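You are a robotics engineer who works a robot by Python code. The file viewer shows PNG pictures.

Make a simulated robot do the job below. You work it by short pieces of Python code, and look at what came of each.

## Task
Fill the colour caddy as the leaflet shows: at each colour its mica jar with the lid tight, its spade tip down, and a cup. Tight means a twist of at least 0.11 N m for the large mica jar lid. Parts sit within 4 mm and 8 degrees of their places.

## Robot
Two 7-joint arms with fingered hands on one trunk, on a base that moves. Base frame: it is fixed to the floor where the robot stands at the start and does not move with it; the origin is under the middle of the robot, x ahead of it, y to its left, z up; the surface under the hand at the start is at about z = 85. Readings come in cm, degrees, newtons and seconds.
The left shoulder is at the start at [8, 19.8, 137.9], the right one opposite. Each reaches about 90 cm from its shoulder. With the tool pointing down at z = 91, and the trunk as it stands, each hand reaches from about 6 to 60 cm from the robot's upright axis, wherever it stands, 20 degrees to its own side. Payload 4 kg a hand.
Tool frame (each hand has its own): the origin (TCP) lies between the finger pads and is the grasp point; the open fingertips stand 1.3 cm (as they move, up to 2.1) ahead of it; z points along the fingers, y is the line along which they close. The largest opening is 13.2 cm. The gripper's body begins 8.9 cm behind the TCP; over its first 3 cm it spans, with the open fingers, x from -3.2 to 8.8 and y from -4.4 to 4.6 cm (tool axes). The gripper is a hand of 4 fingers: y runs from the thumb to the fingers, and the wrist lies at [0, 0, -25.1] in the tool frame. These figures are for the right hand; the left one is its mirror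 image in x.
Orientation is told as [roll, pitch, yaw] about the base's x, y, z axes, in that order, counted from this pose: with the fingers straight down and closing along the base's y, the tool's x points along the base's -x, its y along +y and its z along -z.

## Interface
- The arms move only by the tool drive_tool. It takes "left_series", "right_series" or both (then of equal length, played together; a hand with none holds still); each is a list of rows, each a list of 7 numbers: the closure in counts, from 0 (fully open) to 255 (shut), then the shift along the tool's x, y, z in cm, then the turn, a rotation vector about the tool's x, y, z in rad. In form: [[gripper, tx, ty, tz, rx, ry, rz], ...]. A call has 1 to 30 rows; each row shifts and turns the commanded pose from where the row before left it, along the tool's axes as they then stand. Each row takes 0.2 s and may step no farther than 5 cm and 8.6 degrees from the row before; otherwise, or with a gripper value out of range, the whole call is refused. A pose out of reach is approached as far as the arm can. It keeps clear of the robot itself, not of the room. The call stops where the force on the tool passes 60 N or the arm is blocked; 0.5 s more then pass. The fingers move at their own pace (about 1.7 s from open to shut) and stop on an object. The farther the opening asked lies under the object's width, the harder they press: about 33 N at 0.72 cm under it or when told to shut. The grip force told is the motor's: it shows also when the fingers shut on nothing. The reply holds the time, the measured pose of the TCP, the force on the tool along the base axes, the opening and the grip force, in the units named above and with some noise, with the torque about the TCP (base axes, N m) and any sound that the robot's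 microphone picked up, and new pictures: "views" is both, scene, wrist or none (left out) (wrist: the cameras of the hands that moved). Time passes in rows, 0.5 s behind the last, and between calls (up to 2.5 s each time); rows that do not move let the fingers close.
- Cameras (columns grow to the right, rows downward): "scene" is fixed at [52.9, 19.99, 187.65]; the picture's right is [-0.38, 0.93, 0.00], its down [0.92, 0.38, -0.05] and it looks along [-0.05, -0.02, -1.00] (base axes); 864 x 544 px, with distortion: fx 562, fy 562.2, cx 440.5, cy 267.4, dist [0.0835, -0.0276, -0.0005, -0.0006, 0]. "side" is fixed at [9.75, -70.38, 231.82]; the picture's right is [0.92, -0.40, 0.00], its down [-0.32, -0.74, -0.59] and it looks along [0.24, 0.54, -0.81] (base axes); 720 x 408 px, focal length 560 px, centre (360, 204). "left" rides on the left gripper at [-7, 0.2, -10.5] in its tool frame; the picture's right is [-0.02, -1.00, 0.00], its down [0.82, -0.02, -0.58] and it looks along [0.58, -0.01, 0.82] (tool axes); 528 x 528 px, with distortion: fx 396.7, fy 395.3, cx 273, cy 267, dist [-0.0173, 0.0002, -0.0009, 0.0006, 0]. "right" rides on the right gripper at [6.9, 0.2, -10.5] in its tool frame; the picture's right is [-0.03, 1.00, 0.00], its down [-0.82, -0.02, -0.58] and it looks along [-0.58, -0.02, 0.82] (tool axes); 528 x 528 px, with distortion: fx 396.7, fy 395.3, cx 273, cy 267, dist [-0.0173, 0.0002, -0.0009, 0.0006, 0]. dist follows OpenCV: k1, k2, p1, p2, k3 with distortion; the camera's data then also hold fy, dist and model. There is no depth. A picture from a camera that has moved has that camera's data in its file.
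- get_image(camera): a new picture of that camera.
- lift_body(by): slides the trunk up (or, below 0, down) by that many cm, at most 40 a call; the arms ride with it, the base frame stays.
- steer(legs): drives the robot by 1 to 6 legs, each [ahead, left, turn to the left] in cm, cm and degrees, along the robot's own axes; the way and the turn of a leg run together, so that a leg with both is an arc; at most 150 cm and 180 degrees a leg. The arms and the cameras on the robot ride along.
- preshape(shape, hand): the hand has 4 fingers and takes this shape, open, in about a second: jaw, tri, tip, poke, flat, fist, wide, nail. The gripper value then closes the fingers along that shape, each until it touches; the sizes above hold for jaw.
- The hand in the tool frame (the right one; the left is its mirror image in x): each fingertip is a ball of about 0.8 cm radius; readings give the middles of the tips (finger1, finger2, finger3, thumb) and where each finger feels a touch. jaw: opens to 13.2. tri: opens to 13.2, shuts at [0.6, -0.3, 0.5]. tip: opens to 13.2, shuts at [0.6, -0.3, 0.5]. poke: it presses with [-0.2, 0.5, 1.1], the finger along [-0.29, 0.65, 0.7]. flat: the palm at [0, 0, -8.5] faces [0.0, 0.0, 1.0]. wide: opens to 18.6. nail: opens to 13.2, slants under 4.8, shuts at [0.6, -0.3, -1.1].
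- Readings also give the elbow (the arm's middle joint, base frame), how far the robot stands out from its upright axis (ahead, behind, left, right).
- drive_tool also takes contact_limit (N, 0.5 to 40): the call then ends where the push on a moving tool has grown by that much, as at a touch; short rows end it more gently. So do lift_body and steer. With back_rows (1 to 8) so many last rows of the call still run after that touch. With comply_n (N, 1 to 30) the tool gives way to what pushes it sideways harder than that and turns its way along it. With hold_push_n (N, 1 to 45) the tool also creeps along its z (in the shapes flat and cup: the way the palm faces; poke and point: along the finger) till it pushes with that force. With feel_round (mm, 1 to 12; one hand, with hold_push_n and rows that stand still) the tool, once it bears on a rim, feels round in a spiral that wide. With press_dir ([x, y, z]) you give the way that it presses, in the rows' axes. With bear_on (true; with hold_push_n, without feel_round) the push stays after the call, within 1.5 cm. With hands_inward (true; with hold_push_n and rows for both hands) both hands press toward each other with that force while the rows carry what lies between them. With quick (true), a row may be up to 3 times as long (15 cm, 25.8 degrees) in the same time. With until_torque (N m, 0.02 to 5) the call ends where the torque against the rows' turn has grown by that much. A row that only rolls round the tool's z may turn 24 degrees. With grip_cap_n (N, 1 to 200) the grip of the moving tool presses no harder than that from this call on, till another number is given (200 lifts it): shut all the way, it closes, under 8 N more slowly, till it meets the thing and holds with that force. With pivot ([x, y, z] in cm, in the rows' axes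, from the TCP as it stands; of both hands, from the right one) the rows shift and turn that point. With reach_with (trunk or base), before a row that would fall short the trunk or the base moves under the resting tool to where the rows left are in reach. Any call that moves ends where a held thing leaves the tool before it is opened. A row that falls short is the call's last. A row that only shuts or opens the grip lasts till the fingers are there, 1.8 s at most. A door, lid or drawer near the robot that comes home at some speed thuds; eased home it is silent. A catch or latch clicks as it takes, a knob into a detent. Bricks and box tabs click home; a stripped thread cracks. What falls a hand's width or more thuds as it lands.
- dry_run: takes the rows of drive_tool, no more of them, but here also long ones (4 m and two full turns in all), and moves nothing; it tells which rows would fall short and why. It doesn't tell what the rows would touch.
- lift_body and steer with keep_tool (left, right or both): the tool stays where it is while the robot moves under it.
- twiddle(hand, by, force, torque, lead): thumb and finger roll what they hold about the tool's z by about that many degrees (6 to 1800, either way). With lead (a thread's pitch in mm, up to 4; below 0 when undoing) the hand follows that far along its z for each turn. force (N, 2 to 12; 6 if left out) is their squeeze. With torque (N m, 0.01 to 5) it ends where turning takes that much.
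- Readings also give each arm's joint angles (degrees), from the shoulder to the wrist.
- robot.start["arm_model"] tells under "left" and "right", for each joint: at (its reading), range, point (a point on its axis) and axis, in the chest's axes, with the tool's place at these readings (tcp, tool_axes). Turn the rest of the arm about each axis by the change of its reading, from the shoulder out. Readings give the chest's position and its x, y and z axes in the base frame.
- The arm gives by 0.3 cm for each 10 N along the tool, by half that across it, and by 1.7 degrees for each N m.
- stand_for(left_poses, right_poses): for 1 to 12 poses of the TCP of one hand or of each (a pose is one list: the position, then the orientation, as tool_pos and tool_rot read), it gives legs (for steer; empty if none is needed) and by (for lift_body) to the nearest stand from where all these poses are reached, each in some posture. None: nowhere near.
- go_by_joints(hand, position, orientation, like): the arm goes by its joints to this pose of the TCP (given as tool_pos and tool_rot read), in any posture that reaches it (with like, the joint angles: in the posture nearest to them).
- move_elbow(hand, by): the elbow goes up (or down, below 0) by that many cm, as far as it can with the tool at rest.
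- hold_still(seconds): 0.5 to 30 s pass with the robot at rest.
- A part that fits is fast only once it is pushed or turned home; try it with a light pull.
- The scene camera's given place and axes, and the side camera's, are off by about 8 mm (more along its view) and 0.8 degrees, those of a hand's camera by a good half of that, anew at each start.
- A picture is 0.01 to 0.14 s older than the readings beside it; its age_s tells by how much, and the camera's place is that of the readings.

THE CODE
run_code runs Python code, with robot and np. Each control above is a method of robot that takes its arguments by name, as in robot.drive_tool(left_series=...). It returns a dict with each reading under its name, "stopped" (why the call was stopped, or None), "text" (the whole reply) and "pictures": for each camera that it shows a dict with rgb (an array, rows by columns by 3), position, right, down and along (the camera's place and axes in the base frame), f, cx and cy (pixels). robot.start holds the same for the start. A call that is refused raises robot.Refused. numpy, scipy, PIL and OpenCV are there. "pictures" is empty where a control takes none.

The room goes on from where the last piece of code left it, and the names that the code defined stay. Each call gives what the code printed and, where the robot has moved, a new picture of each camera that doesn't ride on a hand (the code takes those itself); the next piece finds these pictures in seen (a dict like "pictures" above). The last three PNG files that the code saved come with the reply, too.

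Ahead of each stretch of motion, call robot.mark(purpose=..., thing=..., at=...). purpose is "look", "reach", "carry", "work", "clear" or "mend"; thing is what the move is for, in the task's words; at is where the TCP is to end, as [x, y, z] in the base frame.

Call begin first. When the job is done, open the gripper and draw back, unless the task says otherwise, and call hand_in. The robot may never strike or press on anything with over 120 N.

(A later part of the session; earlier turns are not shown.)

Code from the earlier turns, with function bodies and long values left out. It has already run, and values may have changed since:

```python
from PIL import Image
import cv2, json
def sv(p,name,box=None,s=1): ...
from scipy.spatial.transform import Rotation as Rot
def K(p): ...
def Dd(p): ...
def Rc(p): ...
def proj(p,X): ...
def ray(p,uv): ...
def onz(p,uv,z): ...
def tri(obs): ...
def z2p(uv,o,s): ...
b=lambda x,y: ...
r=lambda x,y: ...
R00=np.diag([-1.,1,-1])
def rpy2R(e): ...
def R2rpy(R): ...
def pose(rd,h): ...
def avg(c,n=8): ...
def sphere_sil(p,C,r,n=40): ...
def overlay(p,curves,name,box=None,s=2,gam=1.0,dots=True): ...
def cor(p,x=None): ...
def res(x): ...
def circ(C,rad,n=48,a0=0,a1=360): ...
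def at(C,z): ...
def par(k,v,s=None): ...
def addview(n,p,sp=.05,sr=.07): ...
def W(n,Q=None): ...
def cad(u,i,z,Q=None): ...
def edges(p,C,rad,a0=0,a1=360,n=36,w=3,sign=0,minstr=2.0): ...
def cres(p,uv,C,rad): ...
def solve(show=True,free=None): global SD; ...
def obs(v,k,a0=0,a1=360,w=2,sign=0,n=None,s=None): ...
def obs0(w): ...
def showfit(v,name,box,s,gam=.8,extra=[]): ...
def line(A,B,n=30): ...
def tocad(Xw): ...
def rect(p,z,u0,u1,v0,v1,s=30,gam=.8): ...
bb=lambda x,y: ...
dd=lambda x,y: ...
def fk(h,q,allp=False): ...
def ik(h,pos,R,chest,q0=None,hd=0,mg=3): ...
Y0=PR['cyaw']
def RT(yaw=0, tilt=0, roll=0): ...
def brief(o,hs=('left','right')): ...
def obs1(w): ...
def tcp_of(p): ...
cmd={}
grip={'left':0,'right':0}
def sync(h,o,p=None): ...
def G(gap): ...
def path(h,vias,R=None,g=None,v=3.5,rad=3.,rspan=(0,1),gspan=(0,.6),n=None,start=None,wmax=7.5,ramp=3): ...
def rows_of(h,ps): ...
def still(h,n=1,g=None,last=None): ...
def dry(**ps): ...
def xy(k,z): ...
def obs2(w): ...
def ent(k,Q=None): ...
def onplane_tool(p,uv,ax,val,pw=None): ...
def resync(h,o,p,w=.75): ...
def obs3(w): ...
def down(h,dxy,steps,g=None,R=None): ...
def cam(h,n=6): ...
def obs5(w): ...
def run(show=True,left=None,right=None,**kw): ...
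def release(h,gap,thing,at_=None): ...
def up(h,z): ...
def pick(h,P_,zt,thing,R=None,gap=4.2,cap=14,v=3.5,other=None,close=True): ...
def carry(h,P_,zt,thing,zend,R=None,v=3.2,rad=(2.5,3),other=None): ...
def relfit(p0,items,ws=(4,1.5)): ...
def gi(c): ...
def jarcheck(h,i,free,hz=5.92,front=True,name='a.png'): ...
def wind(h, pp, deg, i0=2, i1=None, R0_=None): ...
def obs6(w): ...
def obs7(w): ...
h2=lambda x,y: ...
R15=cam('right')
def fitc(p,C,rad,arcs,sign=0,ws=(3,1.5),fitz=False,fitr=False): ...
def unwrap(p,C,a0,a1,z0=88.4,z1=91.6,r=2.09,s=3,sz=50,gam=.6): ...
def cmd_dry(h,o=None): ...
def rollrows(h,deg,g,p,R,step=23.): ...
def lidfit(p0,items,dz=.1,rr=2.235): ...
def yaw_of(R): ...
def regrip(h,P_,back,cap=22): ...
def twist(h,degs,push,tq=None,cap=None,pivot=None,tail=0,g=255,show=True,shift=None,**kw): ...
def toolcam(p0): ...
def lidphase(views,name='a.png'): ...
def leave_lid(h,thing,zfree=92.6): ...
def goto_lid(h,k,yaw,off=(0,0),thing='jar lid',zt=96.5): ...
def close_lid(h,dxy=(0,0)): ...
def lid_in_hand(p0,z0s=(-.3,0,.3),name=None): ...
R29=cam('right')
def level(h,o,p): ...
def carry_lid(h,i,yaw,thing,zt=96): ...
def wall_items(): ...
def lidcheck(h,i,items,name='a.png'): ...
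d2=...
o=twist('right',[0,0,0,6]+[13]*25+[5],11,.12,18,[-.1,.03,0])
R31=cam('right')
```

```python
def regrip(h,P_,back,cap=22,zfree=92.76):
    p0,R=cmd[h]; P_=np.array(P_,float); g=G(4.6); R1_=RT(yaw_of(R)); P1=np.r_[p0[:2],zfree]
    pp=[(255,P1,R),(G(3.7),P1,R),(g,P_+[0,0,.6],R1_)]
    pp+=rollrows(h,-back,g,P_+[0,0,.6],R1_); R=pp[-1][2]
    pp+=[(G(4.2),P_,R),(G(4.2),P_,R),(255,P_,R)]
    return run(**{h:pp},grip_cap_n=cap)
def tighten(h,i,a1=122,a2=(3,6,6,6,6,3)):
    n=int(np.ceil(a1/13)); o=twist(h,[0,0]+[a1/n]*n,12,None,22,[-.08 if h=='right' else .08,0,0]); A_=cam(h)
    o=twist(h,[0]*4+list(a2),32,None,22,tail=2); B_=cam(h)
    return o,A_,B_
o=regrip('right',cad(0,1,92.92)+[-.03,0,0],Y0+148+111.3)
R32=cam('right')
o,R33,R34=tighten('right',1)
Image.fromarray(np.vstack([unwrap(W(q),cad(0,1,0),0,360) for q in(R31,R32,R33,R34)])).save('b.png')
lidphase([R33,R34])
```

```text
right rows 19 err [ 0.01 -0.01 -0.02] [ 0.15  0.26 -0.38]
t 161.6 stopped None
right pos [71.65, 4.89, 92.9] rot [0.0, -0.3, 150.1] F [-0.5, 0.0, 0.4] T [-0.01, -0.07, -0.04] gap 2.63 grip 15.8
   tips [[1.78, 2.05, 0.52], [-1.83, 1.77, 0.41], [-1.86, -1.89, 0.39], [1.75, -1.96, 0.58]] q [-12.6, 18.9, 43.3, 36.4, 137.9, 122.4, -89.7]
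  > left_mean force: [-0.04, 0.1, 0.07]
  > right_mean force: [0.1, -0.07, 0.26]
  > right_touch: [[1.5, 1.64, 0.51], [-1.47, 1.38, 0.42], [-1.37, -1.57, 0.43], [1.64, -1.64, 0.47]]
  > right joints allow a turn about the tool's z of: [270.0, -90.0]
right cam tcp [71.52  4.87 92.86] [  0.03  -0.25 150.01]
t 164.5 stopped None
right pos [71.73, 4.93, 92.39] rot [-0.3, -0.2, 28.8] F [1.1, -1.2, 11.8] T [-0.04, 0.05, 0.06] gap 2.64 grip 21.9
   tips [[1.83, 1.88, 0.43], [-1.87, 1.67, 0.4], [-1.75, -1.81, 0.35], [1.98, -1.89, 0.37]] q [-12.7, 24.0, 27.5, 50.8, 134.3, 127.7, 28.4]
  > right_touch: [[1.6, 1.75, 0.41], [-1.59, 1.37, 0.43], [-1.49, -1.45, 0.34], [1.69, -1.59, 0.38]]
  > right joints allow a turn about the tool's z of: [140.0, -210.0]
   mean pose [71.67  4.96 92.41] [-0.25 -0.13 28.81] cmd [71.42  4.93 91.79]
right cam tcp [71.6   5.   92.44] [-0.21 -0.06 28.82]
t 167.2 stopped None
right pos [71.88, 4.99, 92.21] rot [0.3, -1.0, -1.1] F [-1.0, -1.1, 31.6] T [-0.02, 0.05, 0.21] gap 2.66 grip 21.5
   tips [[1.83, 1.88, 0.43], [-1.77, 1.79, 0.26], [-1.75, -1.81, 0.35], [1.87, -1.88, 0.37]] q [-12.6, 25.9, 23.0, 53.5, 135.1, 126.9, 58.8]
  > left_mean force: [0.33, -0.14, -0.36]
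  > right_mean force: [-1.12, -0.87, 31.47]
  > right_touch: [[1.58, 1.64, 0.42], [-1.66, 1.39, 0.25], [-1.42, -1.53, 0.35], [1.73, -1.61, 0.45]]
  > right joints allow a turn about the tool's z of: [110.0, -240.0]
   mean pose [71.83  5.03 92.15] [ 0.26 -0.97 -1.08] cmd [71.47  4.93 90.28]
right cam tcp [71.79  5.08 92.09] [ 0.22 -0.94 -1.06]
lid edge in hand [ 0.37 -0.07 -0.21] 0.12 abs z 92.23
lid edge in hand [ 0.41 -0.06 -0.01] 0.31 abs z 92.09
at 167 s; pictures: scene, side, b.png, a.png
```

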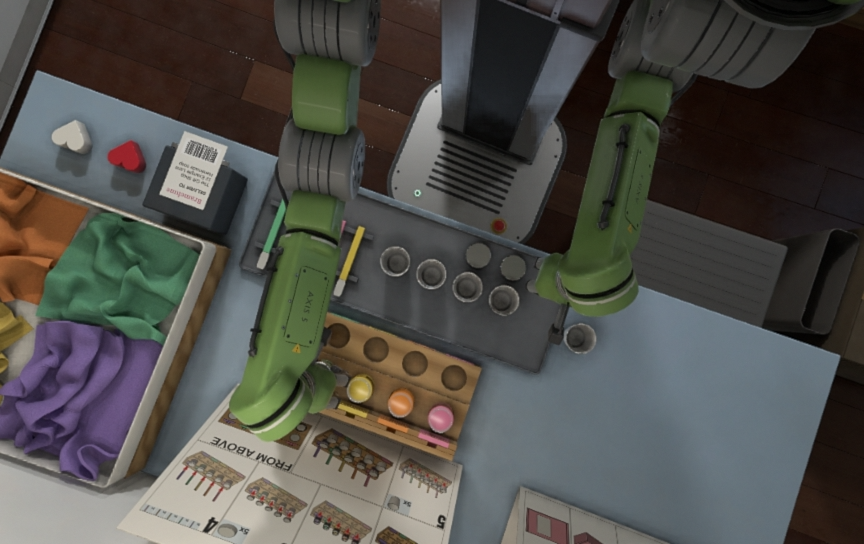

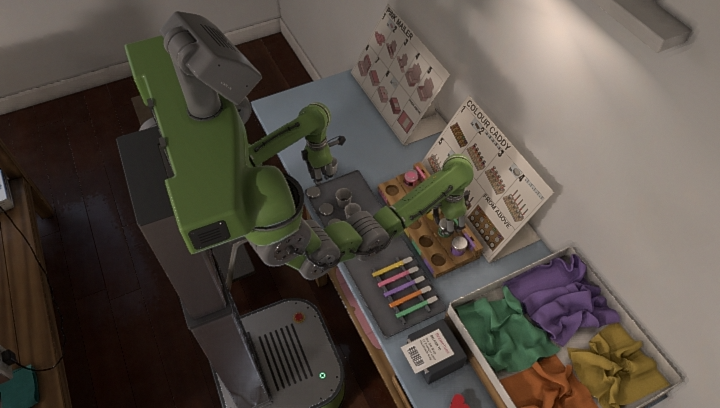

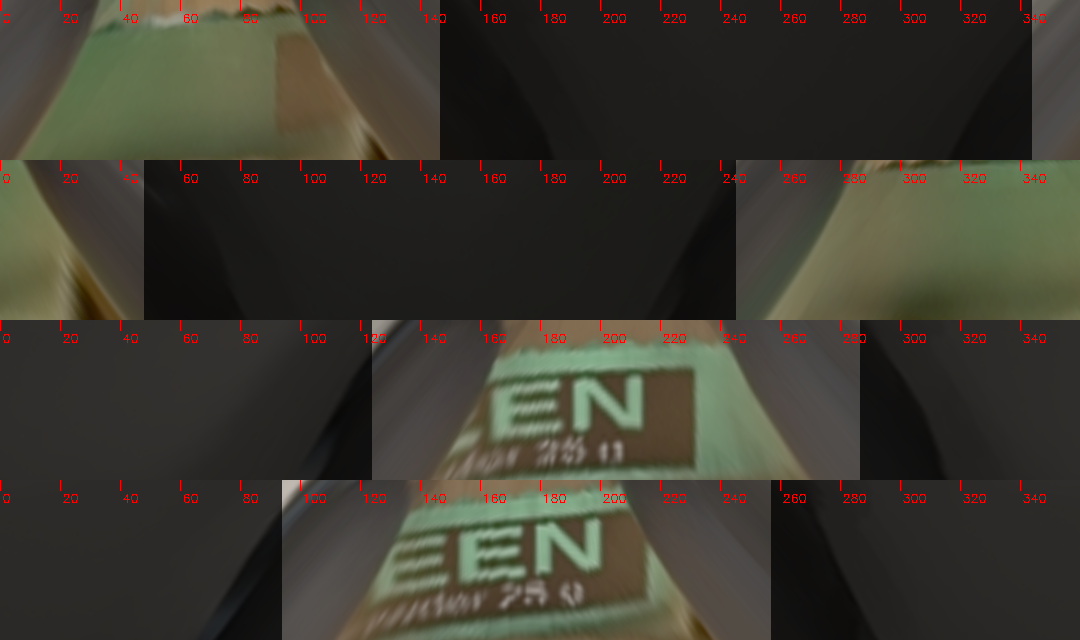

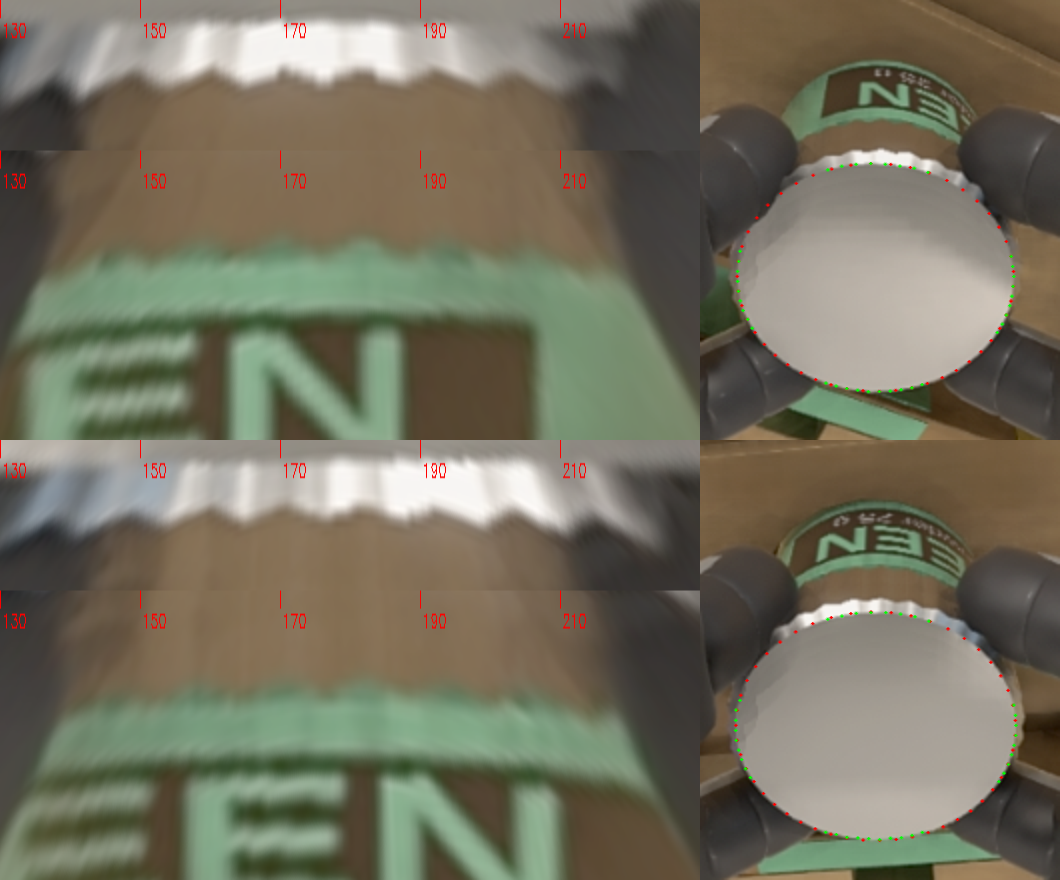

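```python
for tgt in(xy('l4',87.9),xy('l4',86.85)+[2.2,-1.8,0],xy('l3',86.85)):
    print('---',tgt); dry(left=path('left',[at(tgt,92),tgt],v=2,rad=2))
print('--- down first'); dry(left=path('left',[up('left',89.5),xy('l4',89),xy('l4',87.9)],v=2,rad=1))
print(robot.stand_for(left_poses=[list(xy('l4',86.8))+[0,0,Y0],list(xy('l3',86.8))+[0,0,Y0],list(cad(0,3,92))+[0,0,Y0],list(cad(0,4,92))+[0,0,Y0]])['text'])
```

```text
--- [40.91 36.73 87.9 ]
every row is in reach
left fingertips at the last pose, as now bent (base frame): [[42.7, 37.7, 87.3], [39.1, 37.6, 87.3], [39.1, 35.8, 87.3], [42.7, 36.0, 87.3]]
--- [43.11 34.93 86.85]
every row is in reach
left fingertips at the last pose, as now bent (base frame): [[44.9, 35.9, 86.3], [41.3, 35.8, 86.3], [41.3, 34.0, 86.3], [44.9, 34.1, 86.3]]
--- [42.28 28.72 86.85]
every row is in reach
left fingertips at the last pose, as now bent (base frame): [[44.0, 29.7, 86.2], [40.4, 29.6, 86.2], [40.5, 27.8, 86.2], [44.1, 27.9, 86.2]]
--- down first
every row is in reach
left fingertips at the last pose, as now bent (base frame): [[42.7, 37.7, 87.3], [39.1, 37.6, 87.3], [39.1, 35.8, 87.3], [42.7, 35.9, 87.3]]
legs: [[7.5, 7.5, 0.0]]
by: 0.0
at 167 s; pictures: scene, side
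```

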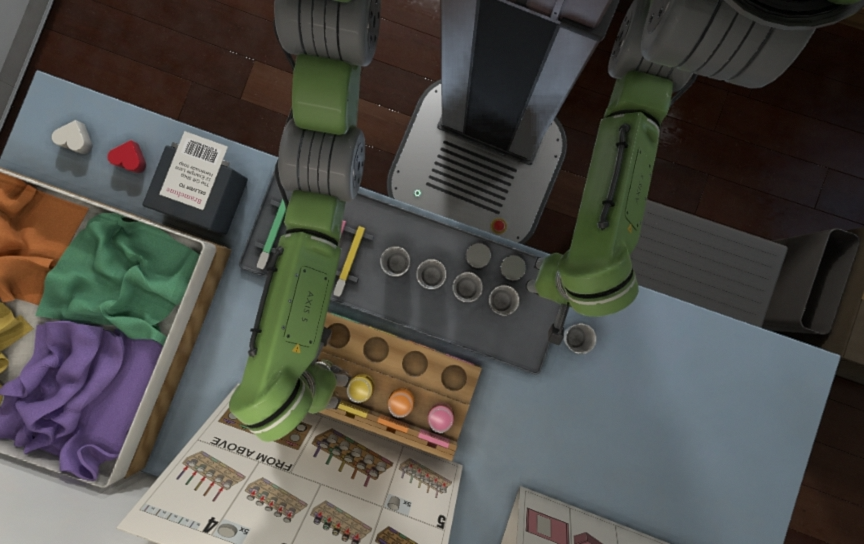

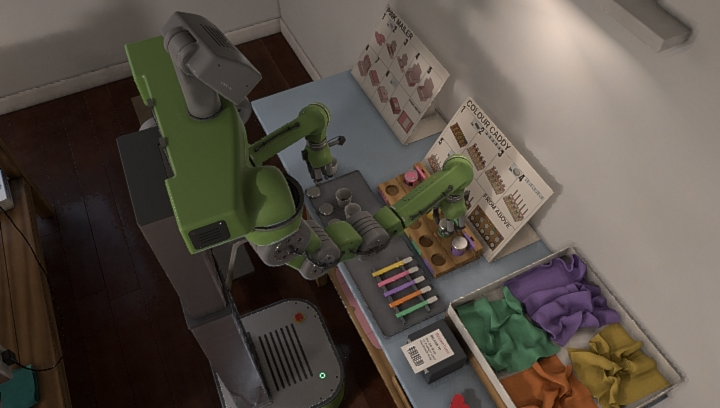

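```python
o=leave_lid('right','lid of the green mica jar')
o=goto_lid('right','l2',Y0+180,thing='lid for the yellow mica jar')
R35=cam('right'); overlay(W(R35),[circ(*ent(k)) for k in('l2','l3','c2')],'b.png',s=1.5,gam=.7)
t=(np.array(o['right_tool_pos'])+tcp_of(R35)[0])/2; e=xy('l2',86.85)-t; print('off',e)
if o['stopped'] and np.abs(e).max()<.3:
    level('right',o,R35); o=close_lid('right',e[:2]*.6)
    if o['right_finger_gap']>2 and o['right_finger_force']>5:
        o=carry_lid('right',2,Y0+222,'lid of the yellow mica jar')
        d1,d2,R36=lidcheck('right',2,[('f3',-200,100,1),('f2',60,160,1),('b2',-10,100,1)])
```

```text
right rows 29 err [ 0.05 -0.06  0.11] [ 0.2   0.11 -0.19]
t 175.6 stopped None
right pos [42.64, 22.07, 87.61] rot [-0.2, -0.1, -177.6] F [0.9, -0.6, 0.6] T [0.0, 0.03, 0.01] gap 4.61 grip 0.1
   tips [[1.77, 3.11, 0.54], [-1.85, 3.02, 0.54], [-1.78, -3.18, 0.45], [1.86, -3.1, 0.5]] q [-51.8, -25.7, 63.7, 61.0, 137.7, 122.7, -82.9]
  > right joints allow a turn about the tool's z of: [270.0, -100.0]
right rows 9 err [-0.    0.07 -0.  ] [ 0.03  0.18 -0.19]
t 178.1 stopped stopped in row 9 (right hand): the force on the tool changed by as much as was asked; the commanded pose now lies on the row's line, as far along as the tool got
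right pos [42.55, 22.18, 86.77] rot [-0.1, -0.2, -177.6] F [0.2, -0.1, 1.2] T [-0.05, 0.03, -0.03] gap 4.6 grip 0.0
   tips [[1.77, 3.11, 0.54], [-1.76, 3.08, 0.51], [-1.78, -3.18, 0.45], [1.86, -3.1, 0.5]] q [-51.9, -25.0, 62.4, 60.7, 138.4, 121.4, -82.1]
  > right_touch: [-, [-1.65, 3.09, 1.54], -, -]
  > right joints allow a turn about the tool's z of: [260.0, -90.0]
  > stopped in row 9 (right hand): the force on the tool changed by as much as was asked; the commanded pose now lies on the row's line, as far along as the tool got
right cam tcp [42.63 22.23 86.88] [   0.03   -0.15 -177.6 ]
off [ 0.   -0.07  0.03]
right rows 2 err [ 0.09  0.   -0.02] [ 0.17 -0.07 -0.  ]
t 179.8 stopped None
right pos [42.68, 22.09, 86.83] rot [-0.2, -0.1, -177.6] F [0.0, 0.4, 0.0] T [0.0, 0.0, -0.02] gap 2.62 grip 12.7
   tips [[1.78, 1.87, 0.39], [-1.83, 1.96, 0.39], [-1.83, -1.96, 0.38], [1.85, -1.81, 0.33]] q [-51.8, -25.2, 62.4, 60.9, 138.5, 121.3, -82.1]
  > right_touch: [[1.56, 1.61, 0.26], [-1.45, 1.7, 0.27], [-1.48, -1.61, 0.27], [1.5, -1.32, 0.32]]
  > right joints allow a turn about the tool's z of: [260.0, -90.0]
right rows 15 err [-0.06  0.11 -0.02] [ 0.07  0.35 -0.09]
t 183.2 stopped None
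right pos [71.28, 12.21, 94.28] rot [-0.3, -0.2, -135.5] F [1.1, -0.6, -0.8] T [0.02, 0.0, 0.02] gap 2.62 grip 12.2
   tips [[1.78, 1.87, 0.39], [-1.83, 1.96, 0.39], [-1.83, -1.96, 0.38], [1.85, -1.81, 0.33]] q [-20.1, 24.0, 49.4, 20.8, 141.8, 115.6, -152.8]
  > right_touch: [[1.59, 1.63, 0.28], [-1.56, 1.67, 0.29], [-1.5, -1.61, 0.41], [1.48, -1.51, 0.31]]
  > right joints allow a turn about the tool's z of: [330.0, -20.0]
right cam tcp [71.31 12.25 94.34] [  -0.33   -0.05 -135.52]
view shift [ 0.04 -0.04 -0.01  0.03  0.02  0.22] med 0.12 n 39
lid edge from TCP (base axes) [-0.04 -0.13 -0.  ] 0.44
tcp [71.36 12.24 94.32] lid [71.32 12.12 94.32] neck [71.33 12.17 91.55] 0.57 lid to hole axis [ 0.02 -0.02] to neck [0.01 0.05]
at 183 s; pictures: scene, side, b.png, a.png
```

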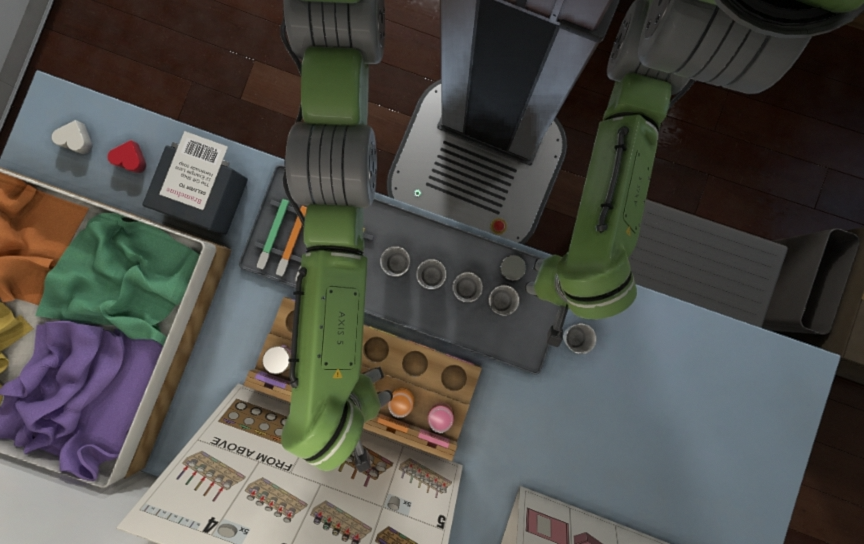

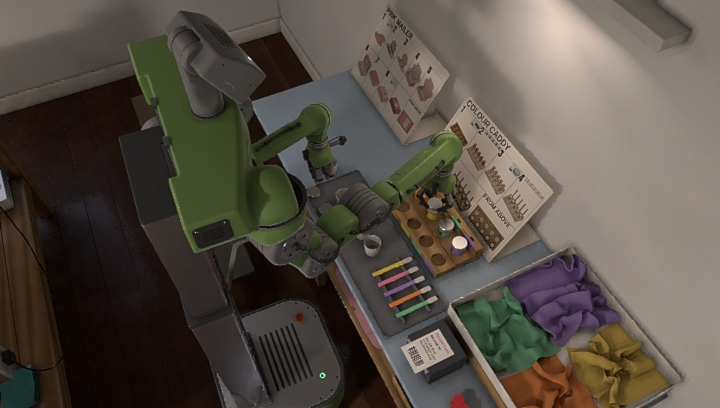

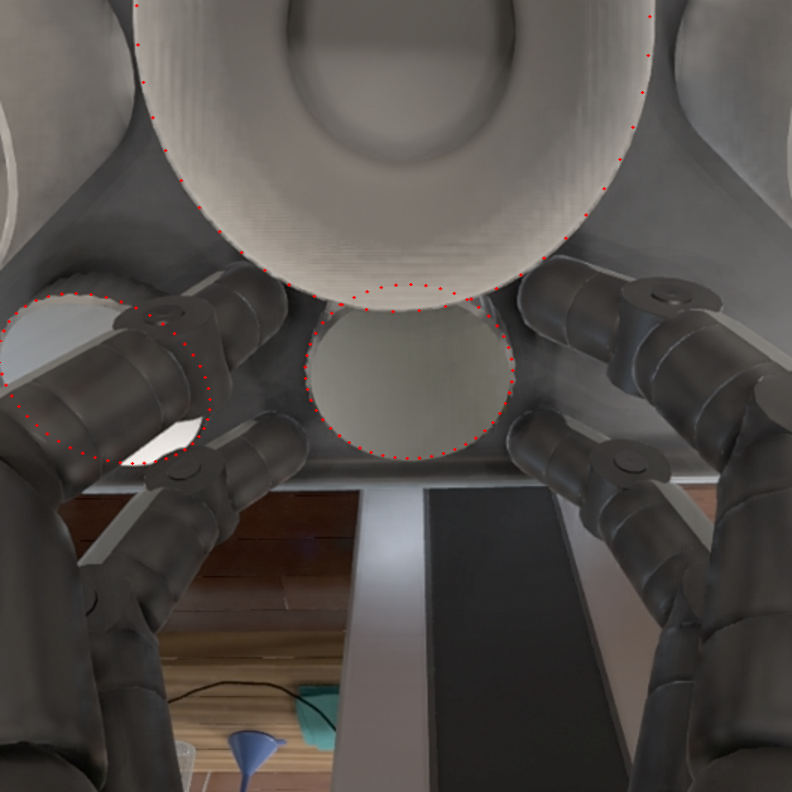

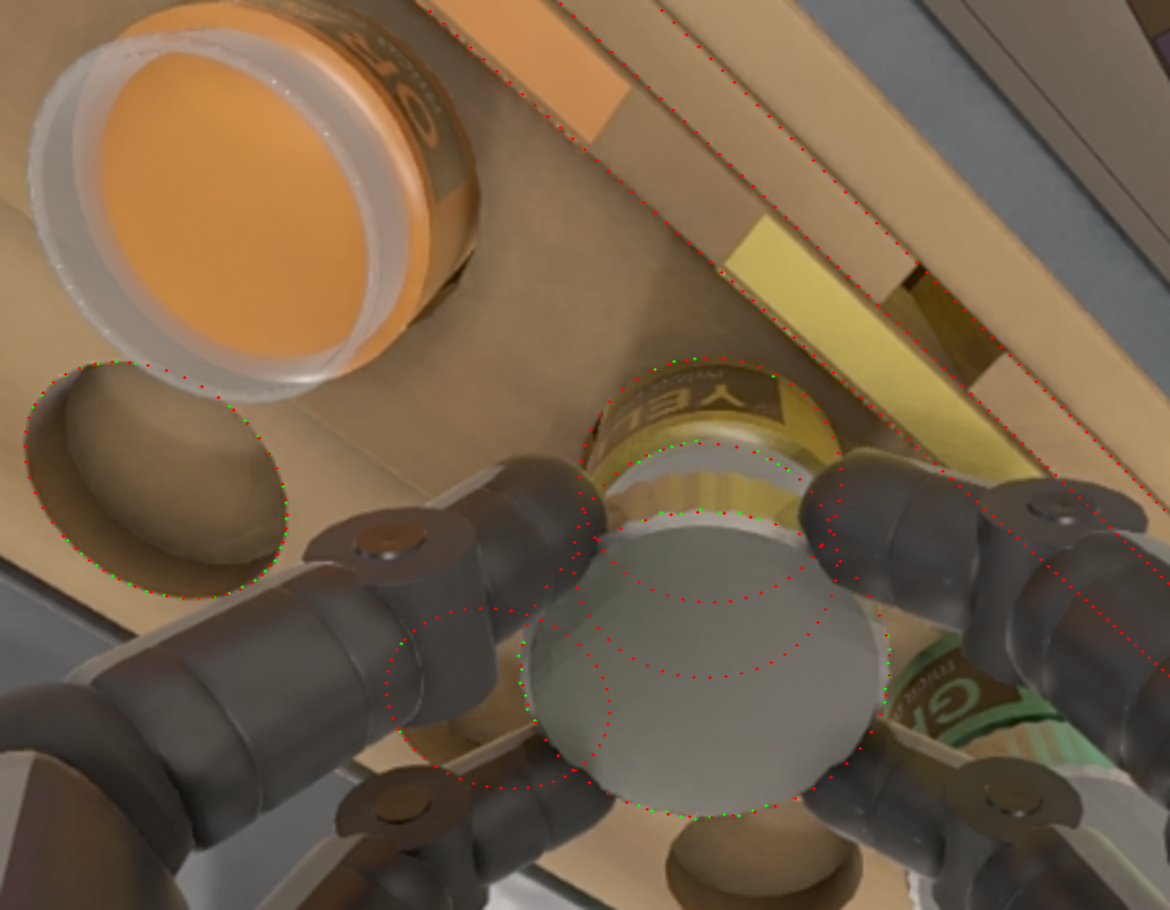

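```python
def screw_on(h,i,d,thing,a0,yaw2,a1=115):
    o=run(**{h:down(h,d,[.15,.2,.2,.2,.15,.15,.15,.12,.12,.12,.12])},contact_limit=3)
    robot.mark(purpose='work',thing=thing,at=list(cad(0,i,92.6)))
    sg=-1 if h=='right' else 1
    o=twist(h,[0,0,0,6]+[(a0-11)/25]*25+[5],11,.12,18,[.08*sg,.03,0])
    A0=cam(h); z=(o[h+'_tool_pos'][2]+tcp_of(A0)[0][2])/2
    if o['stopped'] or 'out of reach' in o['text'] or z>92.95: print('CHECK'); return [A0]
    o=regrip(h,cad(0,i,92.92),(yaw2-yaw_of(cmd[h][1]))%360)
    o,A_,B_=tighten(h,i,a1)
    Image.fromarray(np.vstack([unwrap(W(q),cad(0,i,0),0,360) for q in(A0,A_,B_)])).save('b.png')
    a=[overlay(q,[],None,(170,110,370,340),2.5,.7) for q in(A0,A_,B_)]; Image.fromarray(np.hstack(a)).save('a.png')
    return A0,A_,B_
Y_=screw_on('right',2,(d1+d2)/2,'lid of the yellow mica jar',325,Y0+146,118)
```

```text
right rows 11 err [ 0.08  0.24 -0.  ] [ 0.13  0.17 -0.17]
t 184.9 stopped stopped in row 6 (right hand): the force on the tool changed by as much as was asked; the commanded pose now lies on the row's line, as far along as the tool got
right pos [71.5, 12.28, 93.73] rot [-0.2, -0.1, -135.6] F [-0.7, -0.3, 1.2] T [0.02, 0.02, -0.01] gap 2.61 grip 12.0
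   tips [[1.78, 1.87, 0.39], [-1.83, 1.96, 0.39], [-1.83, -1.96, 0.38], [1.85, -1.81, 0.33]] q [-20.2, 24.2, 48.2, 21.0, 142.4, 114.4, -152.0]
  > right_touch: [[1.52, 1.64, 0.35], [-1.58, 1.57, 0.39], [-1.48, -1.58, 0.23], [1.52, -1.45, 0.36]]
  > right joints allow a turn about the tool's z of: [330.0, -20.0]
  > stopped in row 6 (right hand): the force on the tool changed by as much as was asked; the commanded pose now lies on the row's line, as far along as the tool got
t 191.4 stopped None
right pos [71.39, 12.23, 92.79] rot [0.4, 0.2, -100.3] F [-0.8, -2.2, 8.7] T [-0.04, 0.08, 0.0] gap 2.58 grip 18.5
   tips [[1.84, 1.83, 0.45], [-1.75, 1.91, 0.44], [-1.79, -1.82, 0.38], [1.91, -1.68, 0.46]] q [-20.2, 34.4, 11.3, 57.1, 134.2, 128.0, 164.8]
  > right_touch: [[1.47, 1.52, 0.35], [-1.5, 1.6, 0.41], [-1.57, -1.54, 0.43], [1.55, -1.4, 0.37]]
  > right joints allow a turn about the tool's z of: [0.0, -350.0]
   mean pose [71.4  12.22 92.75] [   0.45    0.16 -100.27] cmd [71.31 12.21 92.23]
right cam tcp [71.4  12.21 92.7 ] [   0.5     0.13 -100.25]
right rows 18 err [-0.04  0.04  0.  ] [ 0.    0.   -0.09]
t 197.5 stopped None
right pos [71.3, 12.14, 92.92] rot [0.0, 0.0, 148.5] F [-0.5, 0.2, -0.8] T [0.03, -0.01, -0.01] gap 2.62 grip 15.6
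   tips [[1.75, 1.86, 0.52], [-1.81, 1.8, 0.4], [-1.78, -1.97, 0.46], [1.91, -2.0, 0.57]] q [-20.1, 25.2, 37.4, 34.6, 139.4, 119.7, -79.1]
  > left_mean force: [-0.02, -0.06, 0.19]
  > right_mean force: [-0.13, 0.15, 0.12]
  > right_touch: [[1.56, 1.48, 0.43], [-1.46, 1.52, 0.42], [-1.5, -1.48, 0.53], [1.51, -1.73, 0.44]]
  > right joints allow a turn about the tool's z of: [260.0, -100.0]
t 200.4 stopped None
right pos [71.43, 12.13, 92.48] rot [-0.2, -0.5, 30.6] F [1.8, -0.3, 10.8] T [-0.01, 0.02, 0.01] gap 2.61 grip 22.1
   tips [[1.81, 1.85, 0.42], [-1.81, 1.8, 0.4], [-1.8, -1.85, 0.45], [1.83, -1.87, 0.41]] q [-20.2, 29.5, 23.1, 47.8, 136.4, 124.4, 36.2]
  > right_touch: [[1.6, 1.5, 0.42], [-1.5, 1.44, 0.37], [-1.69, -1.46, 0.39], [1.61, -1.43, 0.41]]
  > right joints allow a turn about the tool's z of: [140.0, -220.0]
   mean pose [71.43 12.16 92.51] [-0.22 -0.4  30.63] cmd [71.15 12.12 91.87]
right cam tcp [71.44 12.19 92.54] [-0.23 -0.29 30.66]
t 203.0 stopped None
right pos [71.44, 12.37, 92.22] rot [0.1, -1.2, 1.1] F [-0.7, -1.1, 31.0] T [-0.08, 0.03, 0.17] gap 2.71 grip 22.4
   tips [[1.82, 1.71, 0.28], [-1.75, 1.73, 0.3], [-1.82, -1.95, 0.35], [1.91, -1.81, 0.4]] q [-20.2, 31.1, 19.0, 50.3, 137.1, 123.1, 66.4]
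  > left_mean force: [0.42, 0.21, 0.14]
  > right_mean force: [-1.59, -1.27, 31.48]
  > right_touch: [[1.62, 1.4, 0.31], [-1.48, 1.41, 0.26], [-1.55, -1.63, 0.32], [1.79, -1.49, 0.45]]
  > right joints allow a turn about the tool's z of: [100.0, -250.0]
   mean pose [71.43 12.34 92.22] [ 0.11 -1.28  1.19] cmd [71.14 12.16 90.31]
right cam tcp [71.43 12.31 92.23] [ 0.11 -1.35  1.27]
at 203 s; pictures: scene, side, b.png, a.png
```

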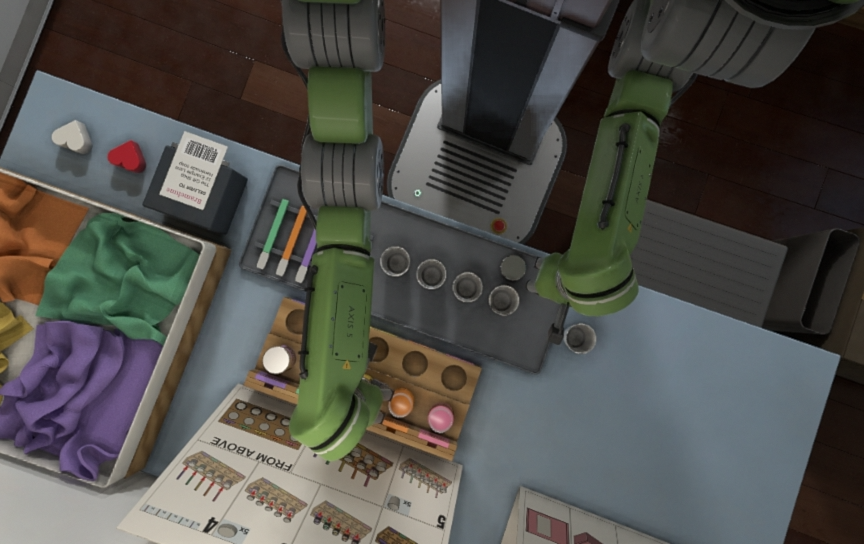

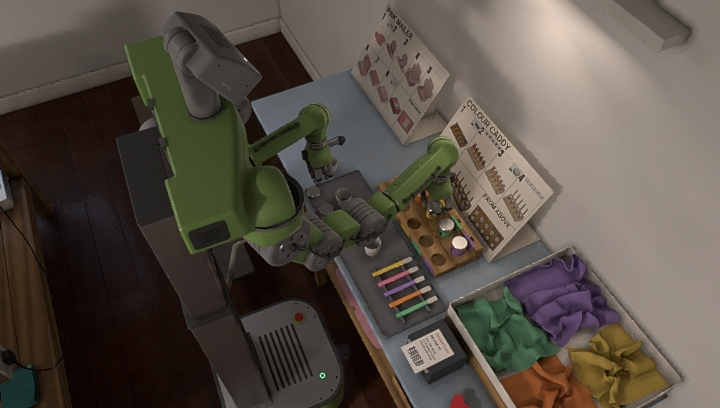

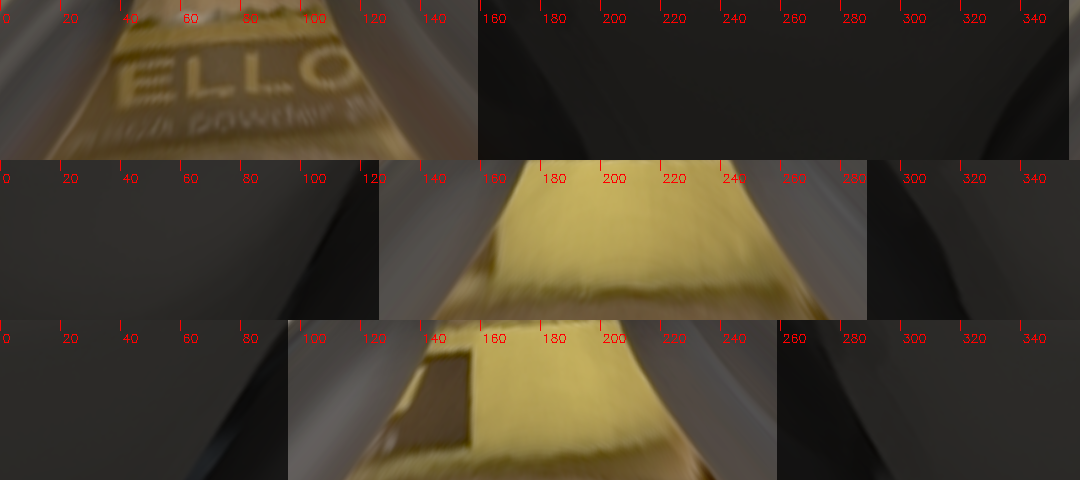

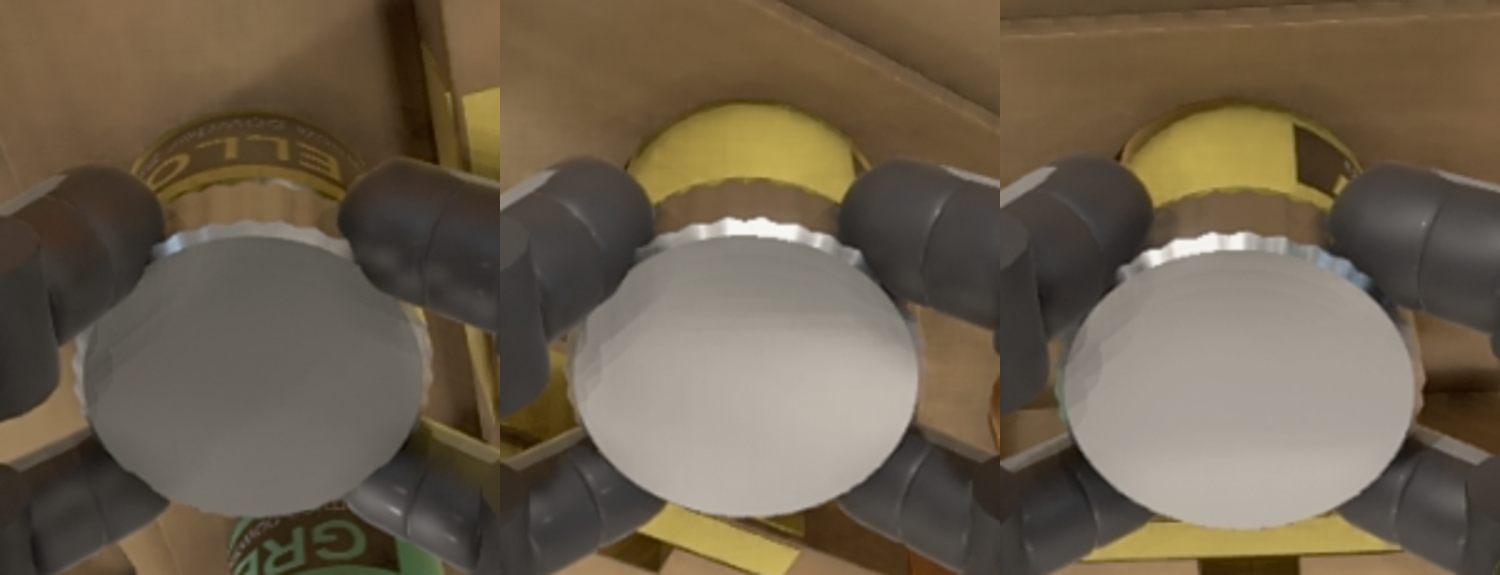

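```python
o=twist('right',[3,4,3],33,None,22,tail=2)
q=cam('right')
Image.fromarray(np.vstack([unwrap(W(q_),cad(0,2,0),60,300) for q_ in(Y_[2],q)])).save('b.png')
```

```text
t 204.2 stopped None
right pos [71.47, 12.38, 92.18] rot [0.4, -1.5, -8.9] F [-0.9, -1.4, 32.1] T [-0.05, 0.07, 0.2] gap 2.72 grip 22.4
   tips [[1.82, 1.71, 0.28], [-1.75, 1.73, 0.3], [-1.82, -1.95, 0.35], [1.91, -1.81, 0.4]] q [-20.3, 31.3, 18.0, 51.2, 137.0, 123.1, 76.5]
  > left_mean force: [0.05, -0.05, 0.04]
  > right_mean force: [-0.74, -0.73, 32.85]
  > right_touch: [[1.61, 1.37, 0.31], [-1.54, 1.43, 0.3], [-1.62, -1.59, 0.34], [1.67, -1.41, 0.42]]
  > right joints allow a turn about the tool's z of: [90.0, -260.0]
   mean pose [71.46 12.39 92.16] [ 0.41 -1.55 -8.84] cmd [71.15 12.15 90.28]
right cam tcp [71.45 12.4  92.14] [ 0.41 -1.61 -8.78]
at 204 s; pictures: scene, side, b.png
```

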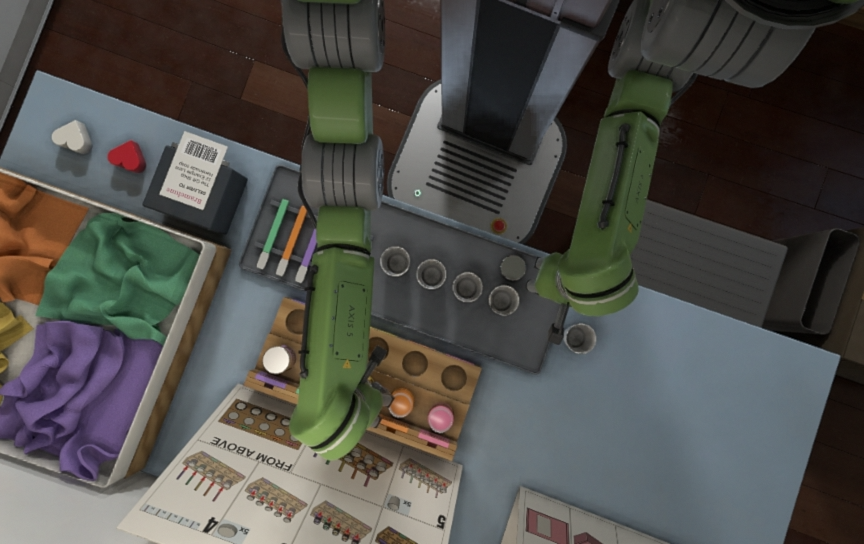

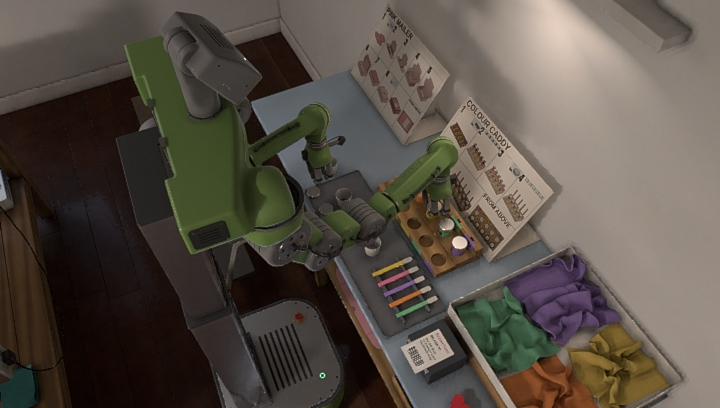

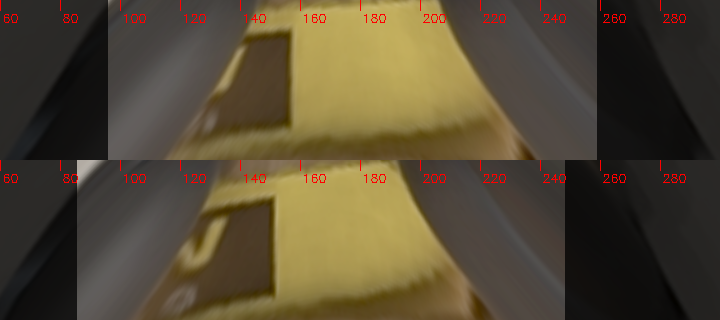

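```python
# rectified views of the spades
def rectw(p,z,x0,x1,y0,y1,s=36,gam=.8):
    xx,yy=np.meshgrid(np.arange(x1,x0,-1/s),np.arange(y1,y0,-1/s),indexing='ij')
    m=proj(p,np.c_[xx.ravel(),yy.ravel(),np.full(xx.size,z)]).reshape(*xx.shape,2).astype(np.float32)
    im=cv2.remap((255*(p['rgb']/255.)**gam).astype(np.uint8),m[...,0],m[...,1],cv2.INTER_CUBIC)
    for x in range(int(np.ceil(x0)),int(x1)+1):
        for y in range(int(np.ceil(y0)),int(y1)+1): cv2.circle(im,(int(round((y1-y)*s)),int(round((x1-x)*s))),1,(255,0,0),-1)
        cv2.putText(im,str(x),(2,int((x1-x)*s)+4),0,.4,(255,0,0))
    for y in range(int(np.ceil(y0)),int(y1)+1,2): cv2.putText(im,str(y),(int((y1-y)*s)-6,12),0,.4,(255,0,0))
    return im
Image.fromarray(np.hstack([rectw(W(v),87.0,44.5,60.5,-15.5,4.5) for v in('S0','R0')])).save('a.png')
Image.fromarray(np.hstack([rectw(W(v),87.0,44.5,60.5,-5.5,4.5,44) for v in('R1','R2','R12')])).save('b.png')
overlay(R15,[],'c.png',(110,340,300,480),7,.8)
```

```text
at 204 s; pictures: a.png, b.png, c.png
```

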